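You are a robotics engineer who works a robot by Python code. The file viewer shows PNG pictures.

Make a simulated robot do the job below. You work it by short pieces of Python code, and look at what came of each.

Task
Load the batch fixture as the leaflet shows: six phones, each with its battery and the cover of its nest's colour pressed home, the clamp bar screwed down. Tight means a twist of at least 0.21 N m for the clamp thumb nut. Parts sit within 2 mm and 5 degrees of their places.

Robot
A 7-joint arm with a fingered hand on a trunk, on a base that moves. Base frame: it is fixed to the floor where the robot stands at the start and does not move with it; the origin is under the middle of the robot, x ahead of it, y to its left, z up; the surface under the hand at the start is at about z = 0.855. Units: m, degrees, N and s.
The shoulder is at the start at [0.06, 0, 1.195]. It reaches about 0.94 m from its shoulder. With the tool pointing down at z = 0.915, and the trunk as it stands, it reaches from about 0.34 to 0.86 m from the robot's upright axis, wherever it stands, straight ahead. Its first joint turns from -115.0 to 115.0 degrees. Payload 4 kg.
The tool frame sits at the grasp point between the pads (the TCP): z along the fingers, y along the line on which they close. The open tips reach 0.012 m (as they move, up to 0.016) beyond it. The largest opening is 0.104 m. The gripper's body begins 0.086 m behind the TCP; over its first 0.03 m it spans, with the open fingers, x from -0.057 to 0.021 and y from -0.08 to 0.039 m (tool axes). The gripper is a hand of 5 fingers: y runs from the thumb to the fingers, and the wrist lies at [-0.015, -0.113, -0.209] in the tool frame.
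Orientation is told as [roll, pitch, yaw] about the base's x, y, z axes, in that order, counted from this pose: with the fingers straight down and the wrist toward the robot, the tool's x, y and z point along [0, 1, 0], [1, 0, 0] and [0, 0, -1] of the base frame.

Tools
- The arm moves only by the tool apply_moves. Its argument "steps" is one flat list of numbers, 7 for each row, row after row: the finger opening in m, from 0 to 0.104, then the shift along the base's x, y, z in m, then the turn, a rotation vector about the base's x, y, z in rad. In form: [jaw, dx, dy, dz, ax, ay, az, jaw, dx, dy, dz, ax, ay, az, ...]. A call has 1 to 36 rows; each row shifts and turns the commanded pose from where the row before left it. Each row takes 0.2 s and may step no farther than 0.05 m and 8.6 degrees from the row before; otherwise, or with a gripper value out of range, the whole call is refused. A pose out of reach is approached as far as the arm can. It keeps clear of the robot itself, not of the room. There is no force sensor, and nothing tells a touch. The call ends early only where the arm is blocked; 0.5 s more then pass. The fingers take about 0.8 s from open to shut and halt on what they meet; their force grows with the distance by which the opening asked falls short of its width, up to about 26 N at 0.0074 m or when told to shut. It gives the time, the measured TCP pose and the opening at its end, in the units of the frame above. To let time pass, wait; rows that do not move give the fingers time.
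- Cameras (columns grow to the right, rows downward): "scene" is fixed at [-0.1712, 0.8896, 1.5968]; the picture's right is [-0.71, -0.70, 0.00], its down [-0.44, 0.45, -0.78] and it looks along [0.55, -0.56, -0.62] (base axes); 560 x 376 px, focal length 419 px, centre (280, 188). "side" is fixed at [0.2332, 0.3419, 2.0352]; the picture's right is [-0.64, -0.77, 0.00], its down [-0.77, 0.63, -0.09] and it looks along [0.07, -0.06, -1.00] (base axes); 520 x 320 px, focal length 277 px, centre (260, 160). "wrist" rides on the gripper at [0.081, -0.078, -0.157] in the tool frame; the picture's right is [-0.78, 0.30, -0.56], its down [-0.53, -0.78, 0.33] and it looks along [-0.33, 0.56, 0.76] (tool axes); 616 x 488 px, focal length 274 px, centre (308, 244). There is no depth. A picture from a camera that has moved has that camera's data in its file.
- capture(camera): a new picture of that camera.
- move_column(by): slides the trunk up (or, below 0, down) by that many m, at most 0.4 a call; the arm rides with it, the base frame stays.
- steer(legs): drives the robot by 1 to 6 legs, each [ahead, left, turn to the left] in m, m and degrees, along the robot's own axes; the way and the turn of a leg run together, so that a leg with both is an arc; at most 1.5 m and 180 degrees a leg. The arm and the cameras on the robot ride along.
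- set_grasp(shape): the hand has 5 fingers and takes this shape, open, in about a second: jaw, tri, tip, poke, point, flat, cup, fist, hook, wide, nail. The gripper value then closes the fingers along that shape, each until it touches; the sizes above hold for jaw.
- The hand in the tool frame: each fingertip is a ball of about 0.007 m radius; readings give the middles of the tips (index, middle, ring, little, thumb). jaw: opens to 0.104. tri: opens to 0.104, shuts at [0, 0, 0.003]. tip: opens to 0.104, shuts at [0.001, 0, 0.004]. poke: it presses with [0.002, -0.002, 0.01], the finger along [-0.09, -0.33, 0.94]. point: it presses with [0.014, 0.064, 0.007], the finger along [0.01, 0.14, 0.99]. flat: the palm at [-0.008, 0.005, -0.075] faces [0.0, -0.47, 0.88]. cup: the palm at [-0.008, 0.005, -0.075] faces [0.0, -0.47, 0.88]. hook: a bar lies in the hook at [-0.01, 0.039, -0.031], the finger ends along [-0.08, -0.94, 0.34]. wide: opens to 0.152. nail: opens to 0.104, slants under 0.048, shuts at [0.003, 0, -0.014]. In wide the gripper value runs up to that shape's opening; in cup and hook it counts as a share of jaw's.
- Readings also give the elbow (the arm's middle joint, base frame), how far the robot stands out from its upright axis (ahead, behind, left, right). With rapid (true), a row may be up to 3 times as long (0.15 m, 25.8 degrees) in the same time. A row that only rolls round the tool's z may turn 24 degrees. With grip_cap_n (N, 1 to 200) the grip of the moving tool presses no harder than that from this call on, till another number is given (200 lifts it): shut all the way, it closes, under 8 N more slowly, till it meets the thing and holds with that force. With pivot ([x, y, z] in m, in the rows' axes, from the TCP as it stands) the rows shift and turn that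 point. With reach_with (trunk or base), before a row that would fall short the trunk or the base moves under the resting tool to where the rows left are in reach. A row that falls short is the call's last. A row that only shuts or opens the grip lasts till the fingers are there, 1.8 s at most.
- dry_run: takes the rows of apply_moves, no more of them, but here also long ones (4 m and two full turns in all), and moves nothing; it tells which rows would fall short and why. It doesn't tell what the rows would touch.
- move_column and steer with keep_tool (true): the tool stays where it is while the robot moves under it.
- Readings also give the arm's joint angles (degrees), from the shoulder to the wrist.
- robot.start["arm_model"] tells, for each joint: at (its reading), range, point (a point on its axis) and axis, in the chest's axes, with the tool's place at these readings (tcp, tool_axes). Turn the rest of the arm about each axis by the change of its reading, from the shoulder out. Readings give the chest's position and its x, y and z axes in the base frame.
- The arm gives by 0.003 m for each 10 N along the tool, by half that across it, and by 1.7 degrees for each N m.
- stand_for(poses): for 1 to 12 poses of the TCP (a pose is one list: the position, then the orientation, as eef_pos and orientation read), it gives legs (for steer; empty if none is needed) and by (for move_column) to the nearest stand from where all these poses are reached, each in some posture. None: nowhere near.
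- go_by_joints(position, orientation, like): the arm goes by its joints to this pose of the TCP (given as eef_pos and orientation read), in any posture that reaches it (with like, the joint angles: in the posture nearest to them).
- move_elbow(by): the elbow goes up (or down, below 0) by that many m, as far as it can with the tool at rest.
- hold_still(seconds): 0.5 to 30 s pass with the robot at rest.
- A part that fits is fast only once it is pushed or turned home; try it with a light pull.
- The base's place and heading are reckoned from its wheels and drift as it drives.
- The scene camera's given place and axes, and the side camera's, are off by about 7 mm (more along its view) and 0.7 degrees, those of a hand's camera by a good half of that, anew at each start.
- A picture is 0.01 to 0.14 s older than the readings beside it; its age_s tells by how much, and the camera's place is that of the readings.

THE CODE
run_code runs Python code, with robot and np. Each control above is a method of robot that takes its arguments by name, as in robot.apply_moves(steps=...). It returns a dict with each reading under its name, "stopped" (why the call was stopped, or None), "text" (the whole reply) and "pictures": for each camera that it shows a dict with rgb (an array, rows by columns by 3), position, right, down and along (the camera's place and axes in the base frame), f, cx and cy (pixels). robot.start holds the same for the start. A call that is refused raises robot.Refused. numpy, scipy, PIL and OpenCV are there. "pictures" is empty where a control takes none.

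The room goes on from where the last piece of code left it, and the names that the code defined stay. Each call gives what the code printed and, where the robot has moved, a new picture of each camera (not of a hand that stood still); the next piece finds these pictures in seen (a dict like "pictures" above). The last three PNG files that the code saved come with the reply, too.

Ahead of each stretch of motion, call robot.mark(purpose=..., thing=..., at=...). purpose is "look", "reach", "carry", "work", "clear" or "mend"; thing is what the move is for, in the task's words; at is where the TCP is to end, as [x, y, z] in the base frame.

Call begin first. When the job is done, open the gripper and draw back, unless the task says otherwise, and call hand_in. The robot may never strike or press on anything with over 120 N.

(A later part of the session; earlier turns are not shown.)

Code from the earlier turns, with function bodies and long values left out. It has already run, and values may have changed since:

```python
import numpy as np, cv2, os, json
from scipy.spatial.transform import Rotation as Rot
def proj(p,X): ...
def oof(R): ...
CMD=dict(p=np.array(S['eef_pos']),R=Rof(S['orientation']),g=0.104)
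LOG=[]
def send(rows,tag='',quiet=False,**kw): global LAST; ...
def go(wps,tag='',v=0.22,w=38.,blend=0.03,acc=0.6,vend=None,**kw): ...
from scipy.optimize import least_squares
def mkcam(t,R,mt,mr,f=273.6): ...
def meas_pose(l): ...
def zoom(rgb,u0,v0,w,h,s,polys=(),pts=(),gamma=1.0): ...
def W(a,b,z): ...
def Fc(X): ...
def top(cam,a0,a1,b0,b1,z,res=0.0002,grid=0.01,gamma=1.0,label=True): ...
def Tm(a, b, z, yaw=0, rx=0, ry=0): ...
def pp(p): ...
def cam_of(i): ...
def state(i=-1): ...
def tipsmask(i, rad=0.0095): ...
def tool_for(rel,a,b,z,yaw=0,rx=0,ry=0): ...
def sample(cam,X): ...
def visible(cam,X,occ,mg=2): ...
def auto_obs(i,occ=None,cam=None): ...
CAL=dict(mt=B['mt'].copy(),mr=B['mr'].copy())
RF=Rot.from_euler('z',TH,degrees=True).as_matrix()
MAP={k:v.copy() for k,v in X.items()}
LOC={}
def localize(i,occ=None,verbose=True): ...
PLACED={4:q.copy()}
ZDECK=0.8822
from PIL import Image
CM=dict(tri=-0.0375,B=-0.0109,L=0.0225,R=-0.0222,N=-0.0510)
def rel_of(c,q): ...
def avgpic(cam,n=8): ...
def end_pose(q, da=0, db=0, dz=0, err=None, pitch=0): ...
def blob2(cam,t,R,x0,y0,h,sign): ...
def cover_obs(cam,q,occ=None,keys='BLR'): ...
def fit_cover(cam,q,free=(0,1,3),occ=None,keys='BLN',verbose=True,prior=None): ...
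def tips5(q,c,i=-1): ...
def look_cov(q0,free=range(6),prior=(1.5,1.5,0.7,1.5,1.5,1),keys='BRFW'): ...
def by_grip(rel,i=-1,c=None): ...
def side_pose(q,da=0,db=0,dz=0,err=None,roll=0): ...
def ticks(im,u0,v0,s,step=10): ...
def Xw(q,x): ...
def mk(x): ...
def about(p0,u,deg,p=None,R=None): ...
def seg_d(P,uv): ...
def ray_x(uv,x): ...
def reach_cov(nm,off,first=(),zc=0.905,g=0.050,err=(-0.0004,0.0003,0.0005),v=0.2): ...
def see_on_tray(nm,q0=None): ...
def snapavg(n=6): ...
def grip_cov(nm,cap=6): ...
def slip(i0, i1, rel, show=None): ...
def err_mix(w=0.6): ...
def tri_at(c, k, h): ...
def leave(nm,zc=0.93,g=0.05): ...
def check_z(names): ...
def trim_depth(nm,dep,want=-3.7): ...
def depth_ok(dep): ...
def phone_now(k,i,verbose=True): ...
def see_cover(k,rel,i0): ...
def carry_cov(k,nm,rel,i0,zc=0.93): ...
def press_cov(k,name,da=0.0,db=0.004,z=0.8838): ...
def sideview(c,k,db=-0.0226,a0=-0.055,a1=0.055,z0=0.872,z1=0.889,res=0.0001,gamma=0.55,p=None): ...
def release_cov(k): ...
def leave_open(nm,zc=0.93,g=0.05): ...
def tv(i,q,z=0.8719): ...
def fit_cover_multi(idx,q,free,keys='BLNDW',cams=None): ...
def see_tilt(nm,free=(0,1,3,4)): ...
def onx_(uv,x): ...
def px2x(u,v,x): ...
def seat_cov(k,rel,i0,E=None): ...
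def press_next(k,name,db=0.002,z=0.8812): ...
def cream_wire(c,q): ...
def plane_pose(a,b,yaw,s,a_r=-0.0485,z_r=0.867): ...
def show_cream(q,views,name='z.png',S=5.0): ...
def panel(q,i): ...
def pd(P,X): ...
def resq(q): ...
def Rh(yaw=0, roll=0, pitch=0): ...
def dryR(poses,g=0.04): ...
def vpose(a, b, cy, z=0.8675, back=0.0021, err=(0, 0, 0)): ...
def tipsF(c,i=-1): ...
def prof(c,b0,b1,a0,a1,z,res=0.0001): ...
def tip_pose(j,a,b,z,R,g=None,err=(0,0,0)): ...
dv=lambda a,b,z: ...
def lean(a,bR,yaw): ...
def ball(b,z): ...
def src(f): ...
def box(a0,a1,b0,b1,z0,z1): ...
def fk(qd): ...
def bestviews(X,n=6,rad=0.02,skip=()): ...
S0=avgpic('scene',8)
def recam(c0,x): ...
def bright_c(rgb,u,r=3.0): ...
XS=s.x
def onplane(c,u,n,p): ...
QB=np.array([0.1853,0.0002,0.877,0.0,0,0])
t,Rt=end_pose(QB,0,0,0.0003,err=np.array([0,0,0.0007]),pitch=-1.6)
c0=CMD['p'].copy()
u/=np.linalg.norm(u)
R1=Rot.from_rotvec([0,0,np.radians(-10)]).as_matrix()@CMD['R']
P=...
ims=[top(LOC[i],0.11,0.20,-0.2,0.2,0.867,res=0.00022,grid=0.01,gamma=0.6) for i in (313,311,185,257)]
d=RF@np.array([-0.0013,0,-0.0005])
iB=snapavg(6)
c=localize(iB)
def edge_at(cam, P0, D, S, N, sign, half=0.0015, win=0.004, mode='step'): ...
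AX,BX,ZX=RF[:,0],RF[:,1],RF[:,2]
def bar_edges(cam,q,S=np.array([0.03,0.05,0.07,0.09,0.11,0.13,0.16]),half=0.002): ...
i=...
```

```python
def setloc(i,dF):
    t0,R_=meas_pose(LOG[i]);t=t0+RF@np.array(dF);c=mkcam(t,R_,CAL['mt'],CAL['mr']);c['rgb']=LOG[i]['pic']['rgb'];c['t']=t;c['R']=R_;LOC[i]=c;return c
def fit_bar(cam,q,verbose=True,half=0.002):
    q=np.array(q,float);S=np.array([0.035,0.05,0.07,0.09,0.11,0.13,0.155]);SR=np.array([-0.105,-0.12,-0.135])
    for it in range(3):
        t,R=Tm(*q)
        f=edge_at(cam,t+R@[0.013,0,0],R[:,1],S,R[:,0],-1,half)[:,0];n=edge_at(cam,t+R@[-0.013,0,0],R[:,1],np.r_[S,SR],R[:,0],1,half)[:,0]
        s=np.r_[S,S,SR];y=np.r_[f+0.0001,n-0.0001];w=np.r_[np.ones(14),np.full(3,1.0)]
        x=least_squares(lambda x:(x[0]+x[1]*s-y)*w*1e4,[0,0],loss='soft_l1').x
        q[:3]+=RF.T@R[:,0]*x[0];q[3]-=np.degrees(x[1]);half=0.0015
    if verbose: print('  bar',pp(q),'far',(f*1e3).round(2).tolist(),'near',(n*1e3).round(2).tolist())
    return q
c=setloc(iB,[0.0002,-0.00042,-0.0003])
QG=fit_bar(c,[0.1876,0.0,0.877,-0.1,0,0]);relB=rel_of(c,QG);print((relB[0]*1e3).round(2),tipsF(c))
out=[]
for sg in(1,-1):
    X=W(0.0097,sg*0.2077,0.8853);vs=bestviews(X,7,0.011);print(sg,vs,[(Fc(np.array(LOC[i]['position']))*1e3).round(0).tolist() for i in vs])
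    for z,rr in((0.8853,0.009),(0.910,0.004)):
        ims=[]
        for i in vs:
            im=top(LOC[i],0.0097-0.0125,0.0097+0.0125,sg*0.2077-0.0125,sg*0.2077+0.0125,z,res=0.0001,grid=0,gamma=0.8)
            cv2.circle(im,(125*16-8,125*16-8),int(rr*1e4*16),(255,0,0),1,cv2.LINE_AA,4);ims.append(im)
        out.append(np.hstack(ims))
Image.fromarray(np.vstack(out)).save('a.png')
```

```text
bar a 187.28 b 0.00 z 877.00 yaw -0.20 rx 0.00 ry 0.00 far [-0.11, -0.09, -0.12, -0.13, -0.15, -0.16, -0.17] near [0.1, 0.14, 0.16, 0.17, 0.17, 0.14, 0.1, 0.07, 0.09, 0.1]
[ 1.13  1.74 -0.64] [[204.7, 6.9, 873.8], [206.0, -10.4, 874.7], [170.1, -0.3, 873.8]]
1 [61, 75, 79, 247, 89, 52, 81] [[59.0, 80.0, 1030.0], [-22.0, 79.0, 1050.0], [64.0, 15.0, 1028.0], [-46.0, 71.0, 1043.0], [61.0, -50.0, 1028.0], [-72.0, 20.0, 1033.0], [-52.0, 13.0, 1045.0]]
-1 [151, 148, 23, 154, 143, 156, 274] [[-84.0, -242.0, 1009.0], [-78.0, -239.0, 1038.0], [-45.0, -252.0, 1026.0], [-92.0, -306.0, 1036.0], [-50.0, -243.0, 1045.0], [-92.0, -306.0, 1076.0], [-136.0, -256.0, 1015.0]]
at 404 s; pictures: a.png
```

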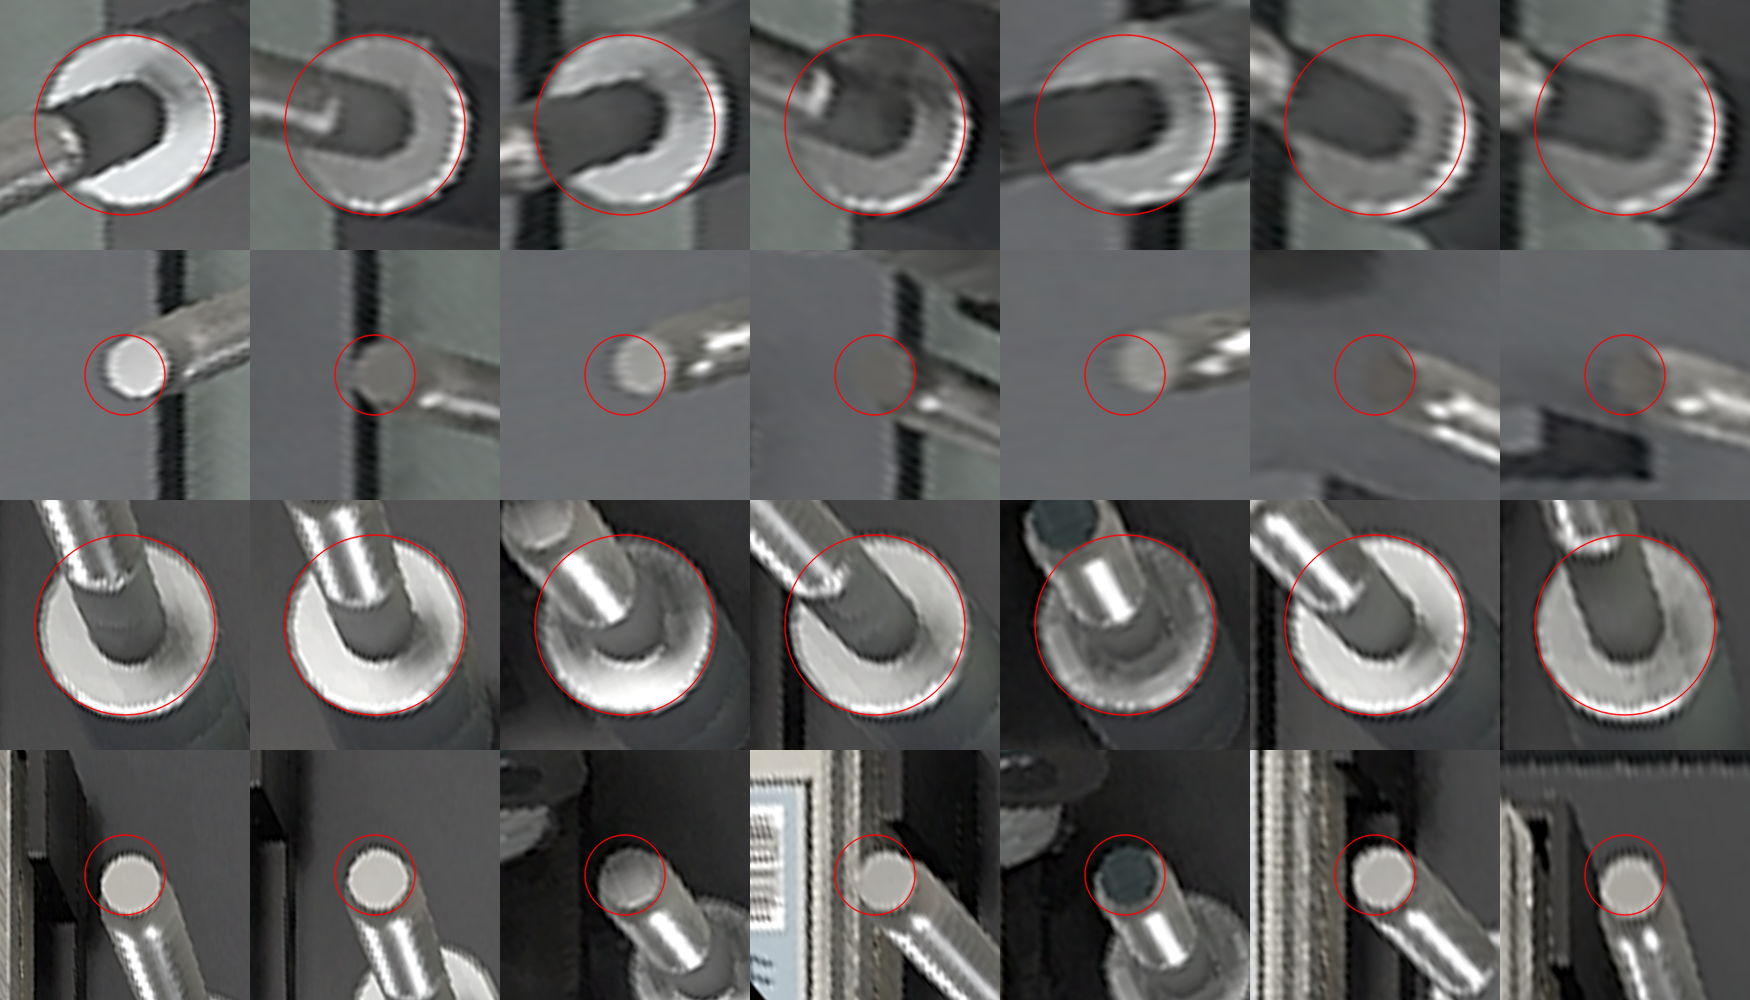

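```python
STUD={1:np.array([0.0100,0.20770]),-1:np.array([0.0099,-0.20785])}
SB0=avgpic('scene',8)
robot.mark(purpose='carry',thing='clamp bar',at=list(W(0.008,-0.001,0.925)))
send([[0.012,0,0,z,0,0,0] for z in(0.002,0.004,0.004,0.002)],'lift bar');state()
i=snapavg(6);c=setloc(i,[0.0002,-0.00042,-0.0003]);g=by_grip(relB,c=c);print('  by grip',pp(g));q=fit_bar(c,g);print('  diff a %.2f yaw %.3f'%((q[0]-g[0])*1e3,q[3]-g[3]))
SB1=avgpic('scene',8)
def scene_bar(img,q,s=9,studs=False):
    cs=recam(img,XS);t,R=Tm(*q);ims=[]
    for sg in(1,-1):
        u=proj(cs,t+R@[0,sg*0.2,0]);ang=np.linspace(0,2*np.pi,30)
        pol=[proj(cs,t+np.array([[-0.013,sg*0.15,z],[-0.013,sg*0.225,z],[0.013,sg*0.225,z],[0.013,sg*0.15,z]])@R.T) for z in(0,)]+[proj(cs,t+np.c_[0.0048*np.cos(ang),sg*0.2078+0.0048*np.sin(ang),0*ang]@R.T)]
        ims.append(zoom(img['rgb'],u[0]-22,u[1]-18,44,44,s*2,polys=pol,gamma=0.8))
    return np.hstack(ims)
Image.fromarray(np.vstack([scene_bar(SB0,QG),scene_bar(SB1,g)])).save('a.png')
```

```text
# 316 lift bar t 405.7 pos [0.5652, 0.2597, 0.8889] ori [-0.2, -1.8, 3.9] w 0.0242 stopped None | cmd [0.5639 0.2607 0.8881] [ 0.   -1.6   4.07] q [24.5, 67.0, 51.5, 111.3, 48.4, -46.9, -72.0]
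  tcp(F) mm [184.91   0.04 888.74] ori [ -0.2   -1.71 -90.18] meas-cmd(F) [ 0.91 -0.16  0.64] w 0.0242 tips [[8.1, 19.0, 3.1], [-9.7, 19.3, 3.7], [0.8, -15.5, 2.1]]
  by grip a 186.83 b 0.74 z 889.12 yaw -0.21 rx -0.02 ry -0.01
  bar a 186.42 b 0.74 z 889.12 yaw -0.39 rx -0.02 ry -0.01 far [-0.03, -0.03, -0.06, -0.06, -0.1, -0.11, -0.12] near [0.08, 0.1, 0.1, 0.1, 0.1, 0.07, 0.03, 0.07, 0.11, 0.06]
  diff a -0.42 yaw -0.179
at 406 s; pictures: scene, wrist, side, a.png
```

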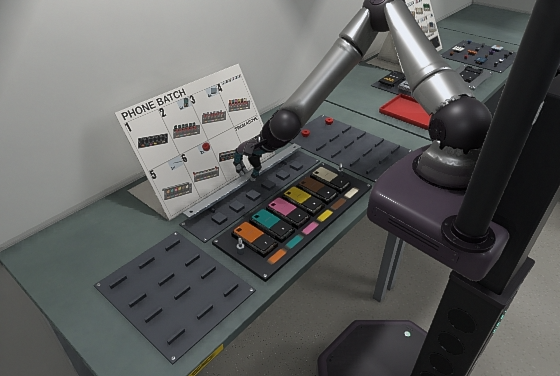

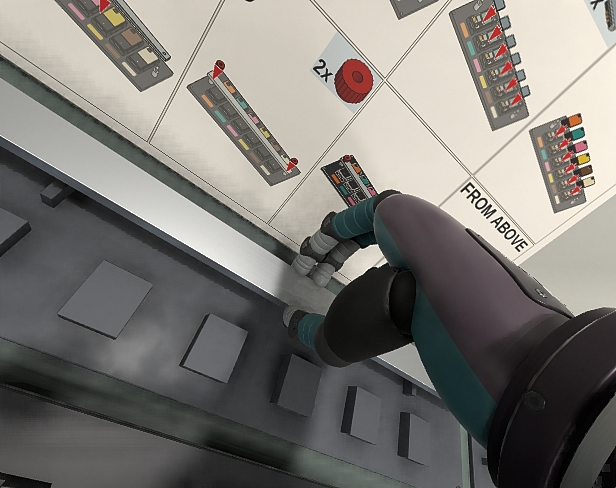

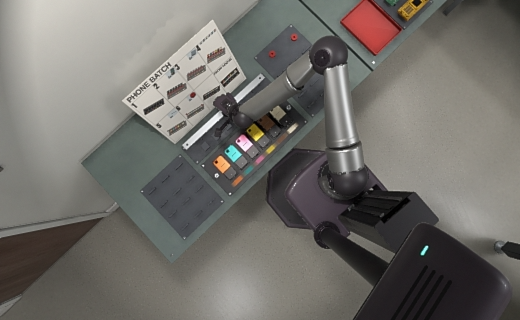

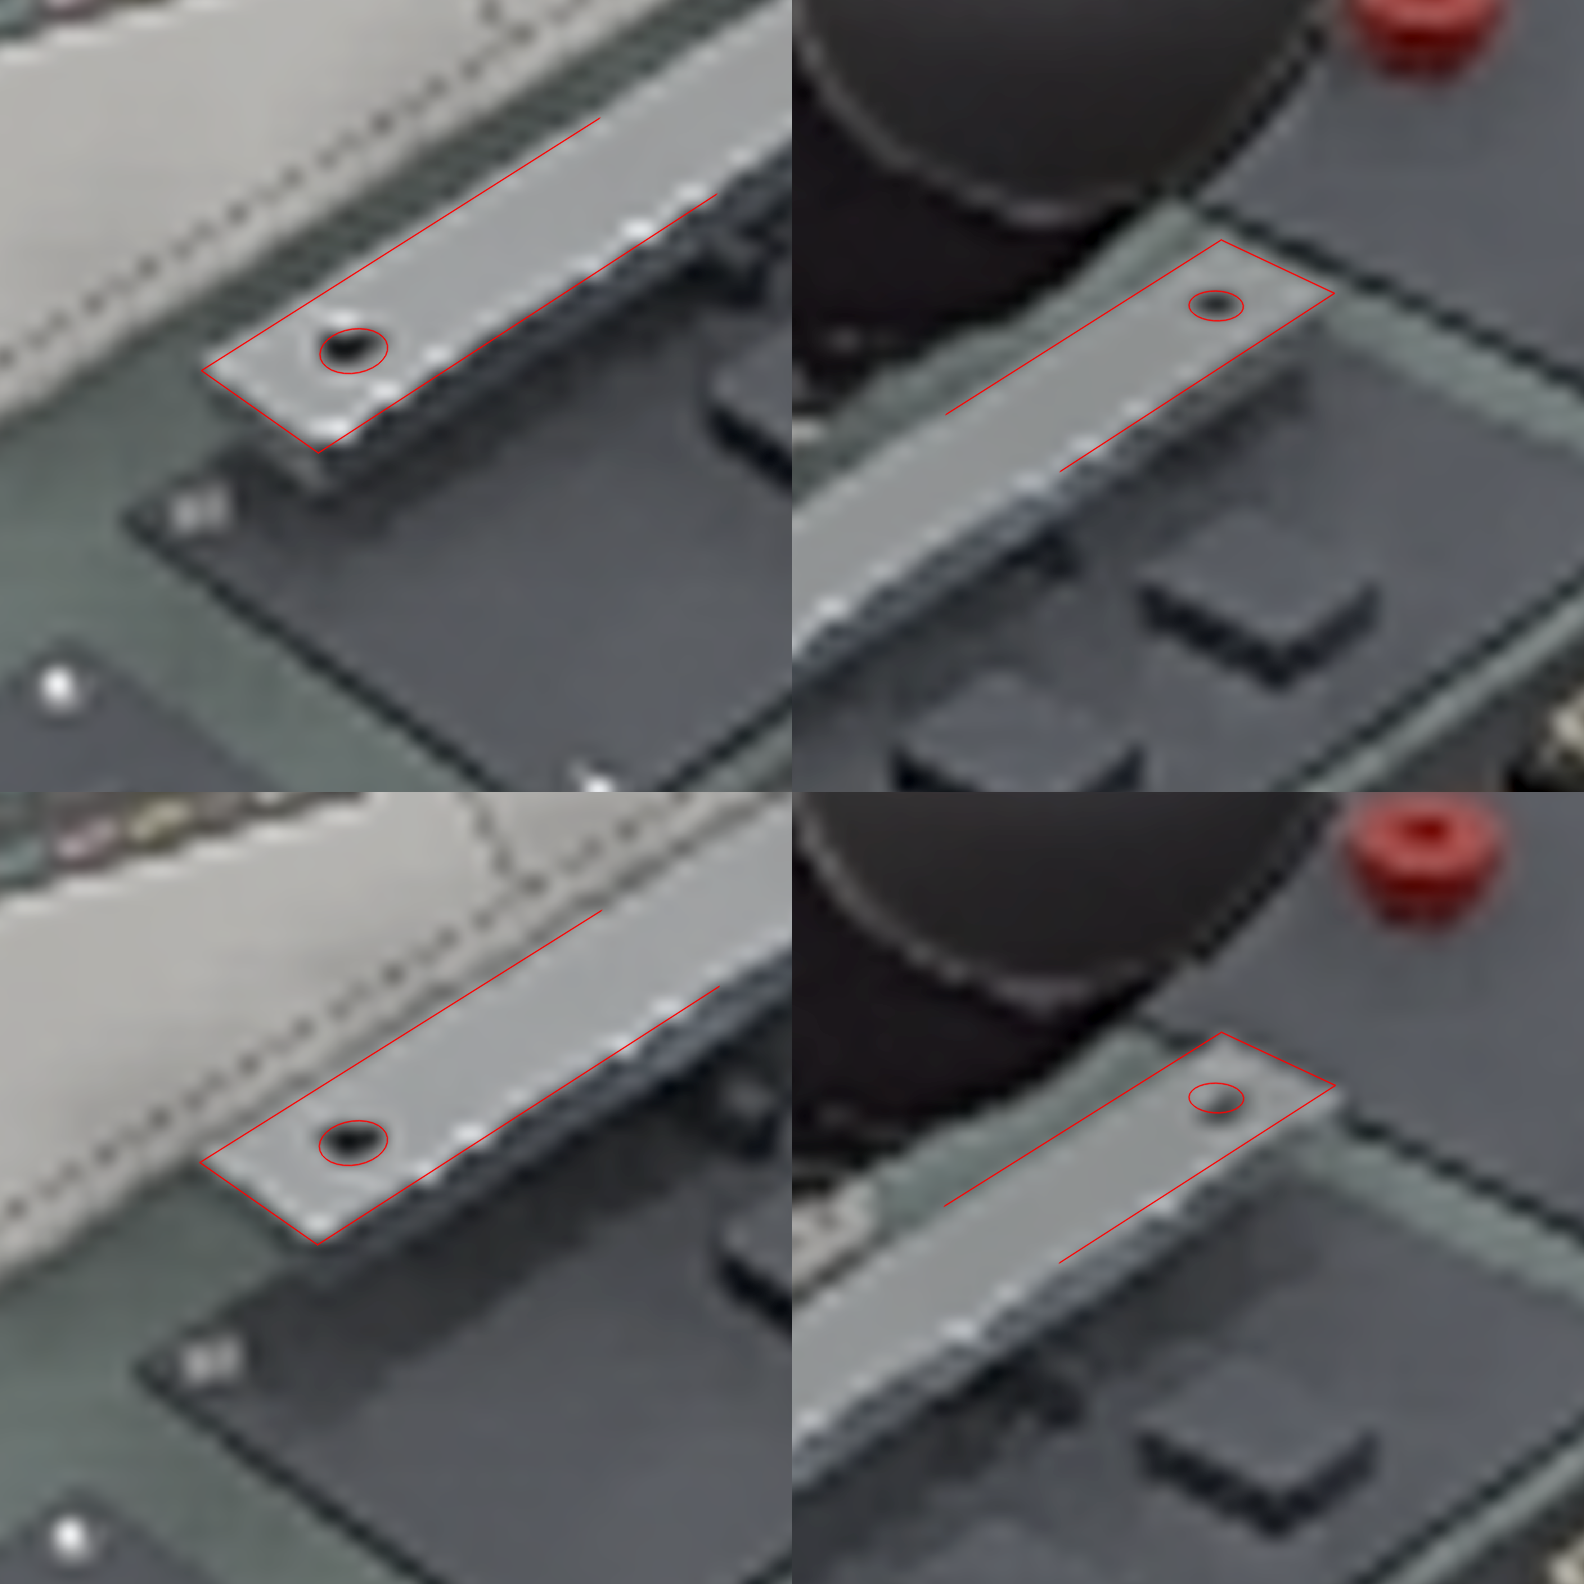

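```python
relB=rel_of(c,q)
def cmd_bar(qt,c=None,i=-1,w=1.0):
    # command that puts the bar at qt, allowing for the present gap between aim and hand
    t,R=tool_for(relB,*qt);l=LOG[i];e=c['t']-l['cmd_p'];Re=Rot.from_matrix(c['R']@l['cmd_R'].T).as_rotvec()
    return t-w*e,Rot.from_rotvec(-w*Re).as_matrix()@R
def holes(q):
    t,R=Tm(*q);return {sg:((Fc(t+R@[0,sg*0.20778,-0.010])-np.r_[STUD[sg],0.909])*1e3).round(2).tolist() for sg in(1,-1)}
QH=(0.00995,-0.00005,0.9251,0.0,-1.0,q[5]);print(holes(QH))
t,Rt=cmd_bar(QH,c,w=0.8)
c0=CMD['p'].copy();u=(t-c0)*[1,1,0];u/=np.linalg.norm(u)
P=[(np.r_[(c0+u*0.012)[:2],0.92],CMD['R'],0.012),(np.r_[(c0+u*0.06)[:2],0.938],CMD['R'],0.012),(np.r_[(t-u*0.006)[:2],0.938],Rt,0.012),(t+[0,0,0.006],Rt,0.012),(t,Rt,0.012)]
print(dryR([p[:2] for p in P],g=0.012))
go(P,'bar over studs',v=0.13,blend=0.015,acc=0.2,vend=0.06);state()
def barmask(i,q):
    c=cam_of(i);t,R=Tm(*q);P=np.array([[x,y,z] for x in(-0.015,0.015) for y in(-0.227,0.2) for z in(0.001,-0.011)]);m_=np.zeros((488,616),np.uint8)
    cv2.fillConvexPoly(m_,cv2.convexHull(proj(c,t+P@R.T).astype(np.int32)),1);return m_>0
def see_bar(pic=True):
    i=snapavg(6);g=by_grip(relB);c=localize(i,barmask(i,g));g=by_grip(relB,c=c);print('  by grip',pp(g));q=fit_bar(c,g);print('  diff a %.2f yaw %.3f'%((q[0]-g[0])*1e3,q[3]-g[3]),'holes',holes(q))
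    S=avgpic('scene',8);Image.fromarray(scene_bar(S,q)).save('a.png');return c,g,q,S
c,g,q,S1=see_bar()
```

```text
{1: [-0.05, -0.18, 2.48], -1: [0.05, -0.12, 9.73]}
every row is in reach
fingertips at the last pose, as now bent (base frame): [[0.407, 0.255, 0.922], [0.408, 0.239, 0.923], [0.384, 0.222, 0.99], [0.384, 0.21, 0.996], [0.373, 0.245, 0.922]]
# 318 bar over studs t 409.1 pos [0.3892, 0.2473, 0.9241] ori [-1.4, -1.7, 4.3] w 0.0239 stopped None | cmd [0.3882 0.2473 0.9242] [-1.02 -1.62  4.45] q [27.3, 59.7, 57.2, 142.4, 43.4, -65.6, -52.5]
  tcp(F) mm [  8.63  -1.13 924.34] ori [ -1.39  -1.7  -89.78] meas-cmd(F) [ 0.87 -0.4   0.17] w 0.0239 tips [[8.1, 19.0, 3.1], [-9.7, 19.3, 3.7], [0.8, -15.5, 2.1]]
  loc 319 ['L2', 'L3', 'L4', 'bt_fl', 'bt_nl', 'fx_fl'] rms 0.24 shift(F) [ 0.34 -0.71  0.11] [ 0.18 -0.04 -0.01] true-cmd(F) [ 1.21 -1.11  0.29]
  by grip a 10.28 b -0.70 z 925.12 yaw -0.03 rx -1.04 ry -0.05
  bar a 10.16 b -0.70 z 925.12 yaw -0.04 rx -1.04 ry -0.05 far [-0.13, -0.02, -0.04, -0.13, -0.11, -0.17, -0.12] near [0.15, 0.14, 0.14, 0.14, 0.14, 0.09, 0.01, 0.04, 0.07, 0.1]
  diff a -0.12 yaw -0.012 holes {1: [0.33, -0.83, 2.36], -1: [0.1, -0.77, 9.88]}
at 409 s; pictures: scene, wrist, side, a.png
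```

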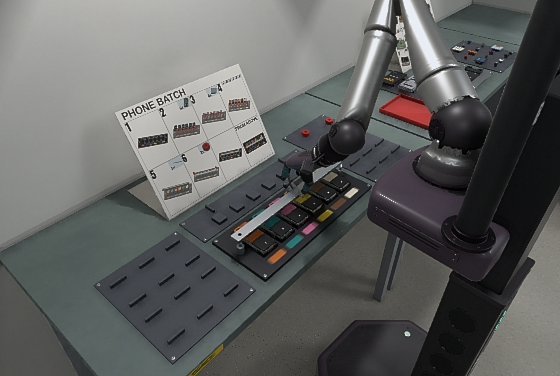

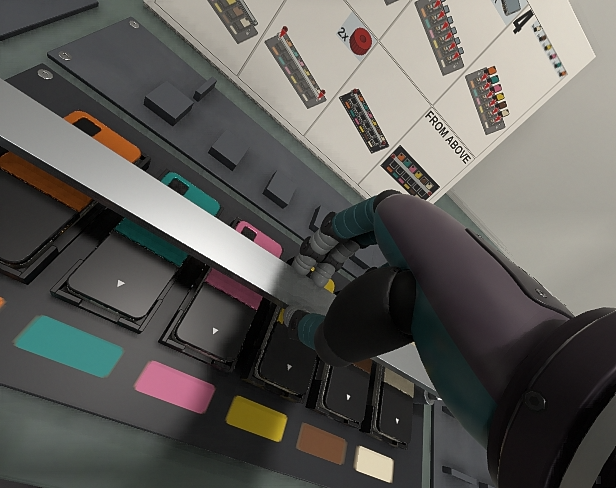

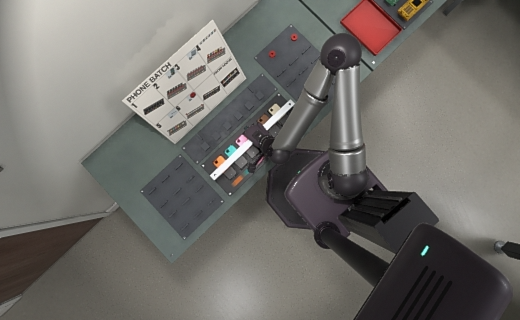

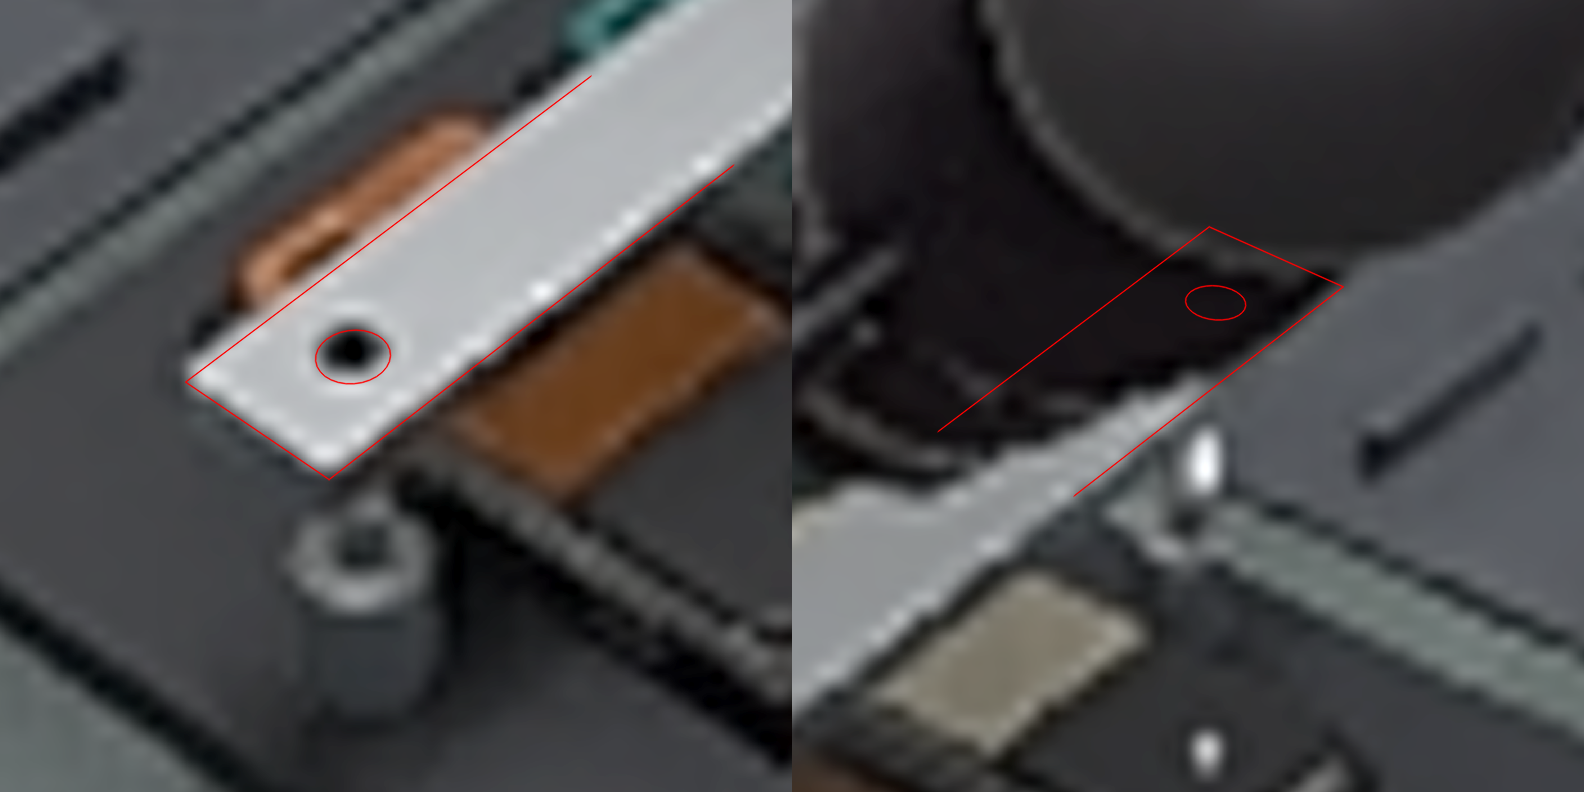

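```python
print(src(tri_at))
iH=len(LOG)-1
print([ (k,tri_at(c,k,2.2)) for k in range(1,6)])
print('ref',[ (k,tri_at(LOC[j],k,2.2).round(2)) for k,j in ((1,257),(2,235),(3,233),(4,203),(5,311))])
# the bar's left end and long edges in the scene camera, on the tray and now
def scene_edges(img,q,X=None):
    cs=recam(img,XS if X is None else X);t,R=Tm(*q)
    e=edge_at(cs,t+R@[0,0.2248,0],R[:,0],[0],R[:,1],-1,0.006,0.008)[0,0]
    f=edge_at(cs,t+R@[0.013,0,0],R[:,1],[0.18],R[:,0],-1,0.006,0.03)[0,0];n=edge_at(cs,t+R@[-0.013,0,0],R[:,1],[0.18],R[:,0],1,0.006,0.03)[0,0]
    return (np.array([e,f,n])*1e3).round(2)
print('tray0',scene_edges(S0,np.array([0.1853,0,0.877,0,0,0])),'gripped',scene_edges(SB0,QG),'now',scene_edges(S1,q))
cs=recam(S0,XS)
print('orange cover left edge',edge_at(cs,W(0.035,PLACED[0][1]+0.0226,0.8844),AX,[0],BX,-1,0.006,0.018)[0,0]*1e3,'plate left edge',edge_at(cs,W(0.0,0.2295,0.857),AX,[0.05,-0.05],BX,1,0.01,0.02)[:,0]*1e3)
Image.fromarray(np.hstack([top(recam(im,XS),-0.02,0.04,0.17,0.24,z,res=0.00012,grid=0.005,gamma=0.8,label=False) for im,z in((S0,0.885),(S0,0.909),(S1,0.9214))])).save('z.png')
```

```text
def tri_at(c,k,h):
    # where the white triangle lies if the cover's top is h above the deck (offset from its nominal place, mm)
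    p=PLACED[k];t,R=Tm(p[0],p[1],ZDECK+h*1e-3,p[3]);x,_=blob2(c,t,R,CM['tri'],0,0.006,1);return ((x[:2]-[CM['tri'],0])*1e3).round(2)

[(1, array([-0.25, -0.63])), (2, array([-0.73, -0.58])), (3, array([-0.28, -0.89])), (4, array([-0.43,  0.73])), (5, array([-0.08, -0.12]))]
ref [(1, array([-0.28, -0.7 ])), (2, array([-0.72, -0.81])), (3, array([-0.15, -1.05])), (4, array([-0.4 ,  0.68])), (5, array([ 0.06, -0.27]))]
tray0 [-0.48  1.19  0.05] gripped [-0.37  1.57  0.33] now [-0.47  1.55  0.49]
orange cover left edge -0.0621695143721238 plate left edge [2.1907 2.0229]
at 409 s; pictures: z.png
```

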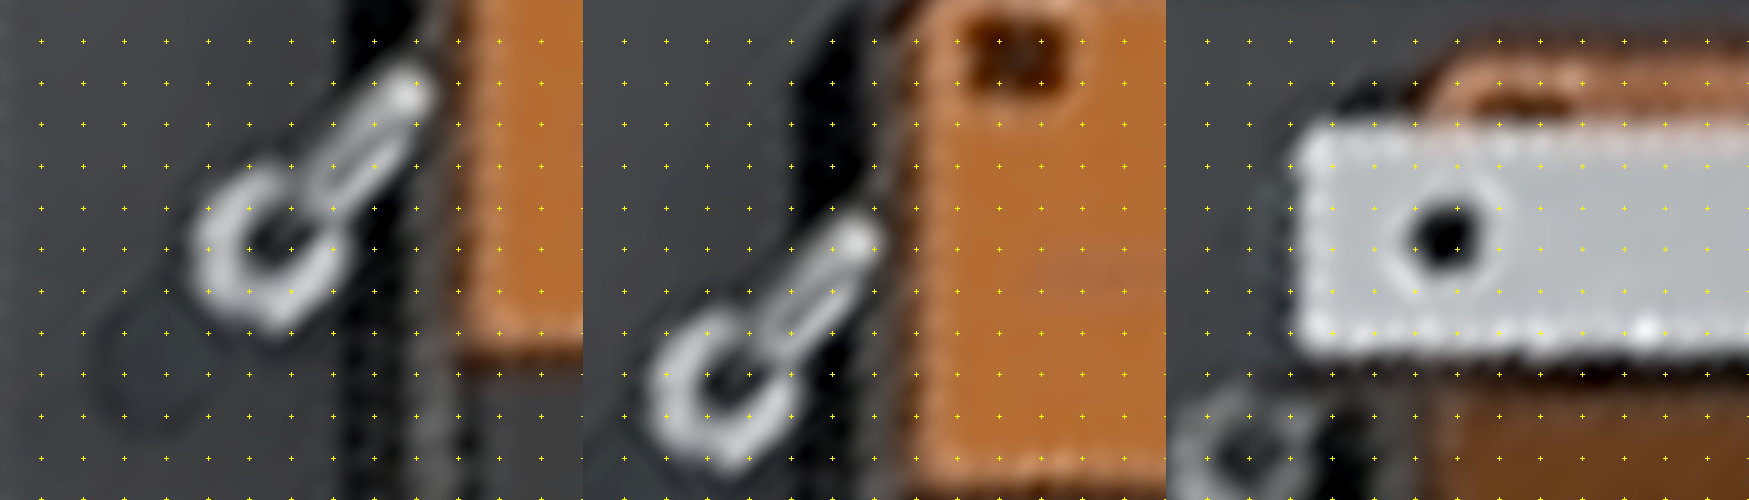

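```python
relB=rel_of(c,q)
p0=CMD['p'].copy();R=CMD['R']
robot.mark(purpose='carry',thing='clamp bar',at=list(p0+[0,0,-0.029]))
go([(p0+RF@[-0.0004,0.0008,-0.0006],R,0.012),(p0+RF@[-0.0004,0.0008,-0.0072],R,0.012)],'bar on left stud',v=0.009,acc=0.05,blend=0.0004);state()
c,g,q,S2=see_bar();print(scene_edges(S2,q))
```

```text
# 320 bar on left stud t 410.5 pos [0.3885, 0.2486, 0.9187] ori [-1.4, -1.6, 4.3] w 0.0239 stopped None | cmd [0.3877 0.248  0.917 ] [-1.02 -1.62  4.45] q [26.2, 61.1, 55.9, 142.2, 42.2, -66.6, -51.6]
  tcp(F) mm [  8.38   0.55 918.2 ] ori [ -1.41  -1.64 -89.77] meas-cmd(F) [1.02 0.48 1.23] w 0.0239 tips [[8.1, 19.0, 3.1], [-9.7, 19.3, 3.7], [0.8, -15.5, 2.1]]
  loc 321 ['L2', 'L3', 'L4', 'bt_fl', 'bt_nl', 'fx_fl'] rms 0.35 shift(F) [-0.64 -0.82 -0.08] [ 0.14 -0.02 -0.05] true-cmd(F) [ 0.39 -0.34  1.15]
  by grip a 8.93 b 0.88 z 918.78 yaw -0.08 rx -1.09 ry 0.03
  bar a 8.94 b 0.88 z 918.78 yaw -0.19 rx -1.09 ry 0.03 far [-0.1, -0.13, -0.01, -0.08, -0.07, -0.11, -0.15] near [0.13, 0.14, 0.13, 0.12, 0.11, 0.07, -0.01, 0.06, 0.07, 0.11]
  diff a 0.00 yaw -0.111 holes {1: [-0.39, 0.73, -4.17], -1: [-1.65, 0.8, 3.73]}
[-0.56  1.34  0.13]
at 410 s; pictures: scene, wrist, side, a.png
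```

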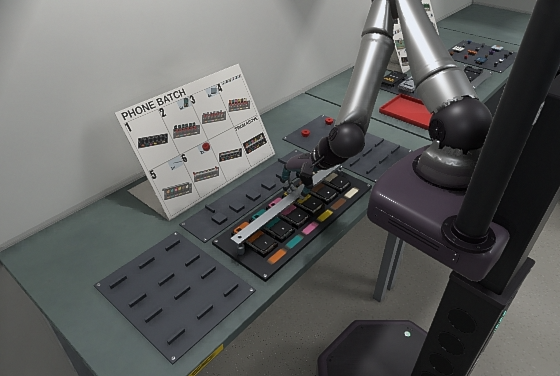

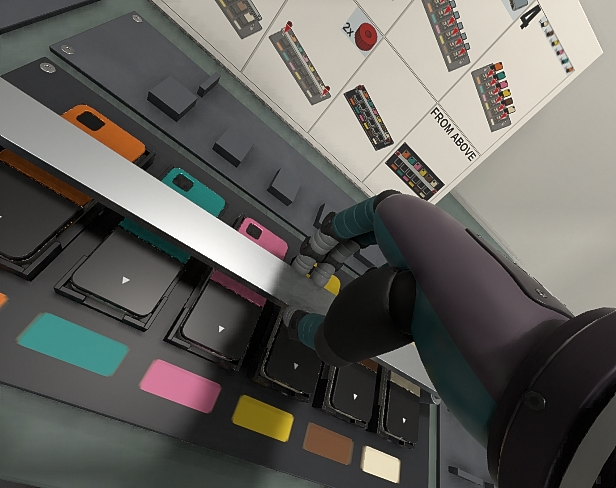

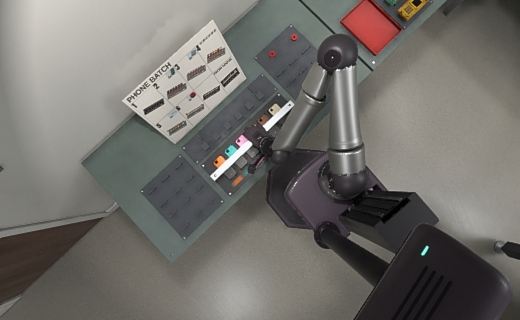

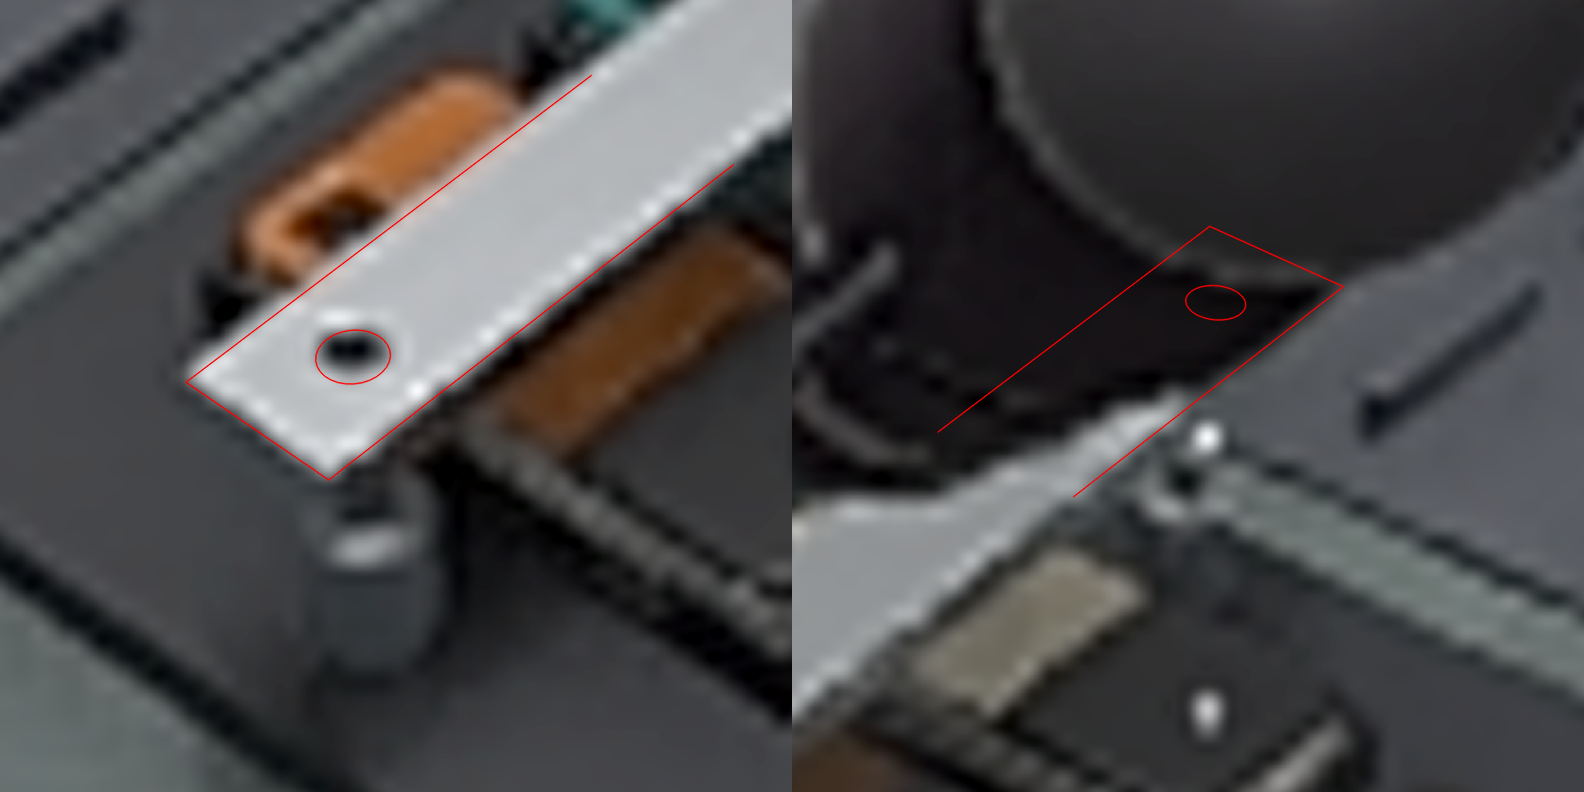

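```python
TRI={}
for k,js in ((1,(257,255,253)),(2,(235,233,231)),(3,(233,203,235)),(4,(203,185,311)),(5,(311,309))):
    o=np.array([tri_at(LOC[j],k,2.2) for j in js]);print(k,o.tolist());o=np.median(o,0)*1e-3
    t_,R_=Tm(PLACED[k][0],PLACED[k][1],ZDECK+0.0022,PLACED[k][3]);TRI[k]=t_+R_@[CM['tri']+o[0],o[1],0]
def localize2(i,occ=None,verbose=True):
    i=i%len(LOG);t0,R0_=meas_pose(LOG[i]);c=localize(i,occ,verbose=False);oc=tipsmask(i) if occ is None else occ|tipsmask(i)
    ob=auto_obs(i,occ,cam=c);Xs=[MAP[o[1]] for o in ob];uv=[o[2:] for o in ob];nm=[o[1] for o in ob]
    for k,X in TRI.items():
        if not visible(c,X+np.array([[.005,0,0],[-.005,0,0],[0,.005,0],[0,-.005,0]]),oc).all():continue
        x,ar=blob2(c,X,RF,0,0,0.005,1)
        if 4<ar<25 and np.linalg.norm(x[:2])<0.002: Xs.append(X);uv.append(proj(c,X+RF@x));nm.append('t%d'%k)
    Xs=np.array(Xs);uv=np.array(uv)
    def mk(x): return t0+x[:3],Rot.from_rotvec(x[3:]).as_matrix()@R0_
    def f(x): return np.r_[(proj(mkcam(*mk(x),CAL['mt'],CAL['mr']),Xs)-uv).ravel()/0.15,x[:3]/0.0006,x[3:]/np.radians(0.08)]
    s=least_squares(f,np.zeros(6),x_scale=1e-3,loss='cauchy',f_scale=2.5);t,R=mk(s.x)
    c=mkcam(t,R,CAL['mt'],CAL['mr']);c['rgb']=LOG[i]['pic']['rgb'];c['t']=t;c['R']=R;LOC[i]=c
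    if verbose: print('  loc2',i,{n:r.tolist() for n,r in zip(nm,(s.fun[:-6].reshape(-1,2)*.15).round(1))},'shift(F)',((s.x[:3]@RF)*1e3).round(2),np.degrees(s.x[3:]).round(2),'true-cmd(F)',(((c['t']-LOG[i]['cmd_p'])@RF)*1e3).round(2))
    return c
for i in (319,321):
    g=by_grip(relB,i=i);c=localize2(i,barmask(i,g));g=by_grip(relB,c=c);q=fit_bar(c,g);print(holes(q))
```

```text
1 [[-0.28, -0.7], [-0.04, -0.89], [-0.12, -0.94]]
2 [[-0.72, -0.81], [-0.74, -0.83], [-0.71, -0.8]]
3 [[-0.15, -1.05], [-0.5, -1.02], [-0.14, -1.06]]
4 [[-0.4, 0.68], [-0.48, 0.67], [-0.27, 0.71]]
5 [[0.06, -0.27], [0.12, -0.18]]
  loc2 319 {'L2': [0.4, 0.1], 'L3': [-0.3, -0.1], 'L4': [-0.2, 0.1], 'bt_fl': [0.1, 0.1], 'bt_nl': [0.0, -0.2], 'fx_fl': [-0.3, 0.1], 't1': [0.2, -0.1], 't2': [0.0, 0.1], 't3': [-0.0, -0.1], 't4': [-0.1, 0.0], 't5': [0.1, -0.0]} shift(F) [ 0.42 -0.96  0.05] [ 0.24 -0.02  0.02] true-cmd(F) [ 1.29 -1.37  0.22]
  bar a 10.24 b -0.95 z 925.05 yaw -0.01 rx -0.97 ry -0.03 far [-0.13, -0.02, -0.04, -0.13, -0.11, -0.17, -0.12] near [0.15, 0.14, 0.14, 0.14, 0.14, 0.09, 0.01, 0.04, 0.07, 0.1]
{1: [0.29, -1.07, 2.54], -1: [0.29, -1.02, 9.57]}
  loc2 321 {'L2': [0.6, 0.2], 'L3': [-0.4, -0.1], 'L4': [-0.3, 0.1], 'bt_fl': [0.3, 0.1], 'bt_nl': [-0.1, -0.1], 'fx_fl': [-0.2, 0.1], 't1': [0.2, -0.1], 't2': [0.0, 0.1], 't3': [0.1, -0.1], 't4': [-0.1, 0.1], 't5': [0.2, -0.0]} shift(F) [-0.56 -1.17 -0.16] [ 0.24  0.02 -0.01] true-cmd(F) [ 0.46 -0.69  1.08]
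  bar a 9.01 b 0.53 z 918.71 yaw -0.15 rx -0.99 ry 0.07 far [-0.1, -0.13, -0.01, -0.08, -0.07, -0.11, -0.15] near [0.13, 0.14, 0.13, 0.12, 0.11, 0.07, -0.01, 0.06, 0.07, 0.11]
{1: [-0.47, 0.4, -3.89], -1: [-1.43, 0.46, 3.3]}
at 410 s; pictures: none, as the robot has not moved
```

```python
p0=CMD['p'].copy();R=CMD['R'];R1=Rot.from_rotvec(AX*np.radians(0.5)).as_matrix()@R
go([(p0+RF@[0.0010,-0.0003,-0.0006],R,0.012),(p0+RF@[0.0010,-0.0003,-0.0085],R1,0.012)],'bar on right stud',v=0.009,acc=0.05,blend=0.0004);state()
localize_old=localize
def see_bar():
    i=snapavg(6);g=by_grip(relB);c=localize2(i,barmask(i,g));g=by_grip(relB,c=c);print('  by grip',pp(g));q=fit_bar(c,g);print('  diff a %.2f yaw %.3f'%((q[0]-g[0])*1e3,q[3]-g[3]),'holes',holes(q))
    S=avgpic('scene',8);Image.fromarray(scene_bar(S,q)).save('a.png');return c,g,q,S
c,g,q,S3=see_bar();print(scene_edges(S3,q))
Image.fromarray(np.hstack([zoom(LOG[i]['pic']['rgb'],375,340,80,80,8,gamma=0.7) for i in(319,321,-1)])).save('z.png')
```

```text
# 322 bar on right stud t 411.9 pos [0.3894, 0.2477, 0.9109] ori [-0.7, -1.7, 4.1] w 0.0234 stopped None | cmd [0.3887 0.2478 0.9085] [-0.52 -1.62  4.43] q [26.2, 62.7, 54.3, 141.8, 39.6, -66.6, -50.7]
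  tcp(F) mm [  9.03  -0.47 910.31] ori [ -0.7   -1.75 -89.98] meas-cmd(F) [ 0.67 -0.24  1.84] w 0.0234 tips [[9.7, 20.0, 3.3], [-9.3, 20.3, 2.3], [-0.2, -15.1, 2.3]]
  loc2 323 {'L2': [0.3, 0.0], 'L3': [-0.4, -0.1], 'L4': [-0.3, 0.0], 'bt_fl': [0.1, -0.0], 'bt_nl': [-0.3, -0.0], 'fx_fl': [-0.1, 0.1], 't1': [0.3, -0.2], 't2': [-0.0, 0.2], 't3': [0.1, 0.0], 't4': [-0.0, 0.0], 't5': [0.2, -0.0]} shift(F) [-0.04 -0.9   0.15] [ 0.12 -0.04  0.14] true-cmd(F) [ 0.64 -1.14  1.99]
  by grip a 10.18 b -0.23 z 911.14 yaw -0.07 rx -0.40 ry -0.09
  bar a 9.87 b -0.23 z 911.14 yaw 0.51 rx -0.40 ry -0.09 far [0.47, 0.23, 0.01, -0.35, -0.64, -0.95, -1.34] near [1.12, 0.94, 0.74, 0.52, 0.28, 0.02, -0.31, -0.18, -0.12, 0.08]
  diff a -0.31 yaw 0.585 holes {1: [-1.97, -0.23, -9.31], -1: [1.85, -0.22, -6.41]}
[ 3.37 -0.91 -1.59]
at 412 s; pictures: scene, wrist, side, a.png, z.png
```

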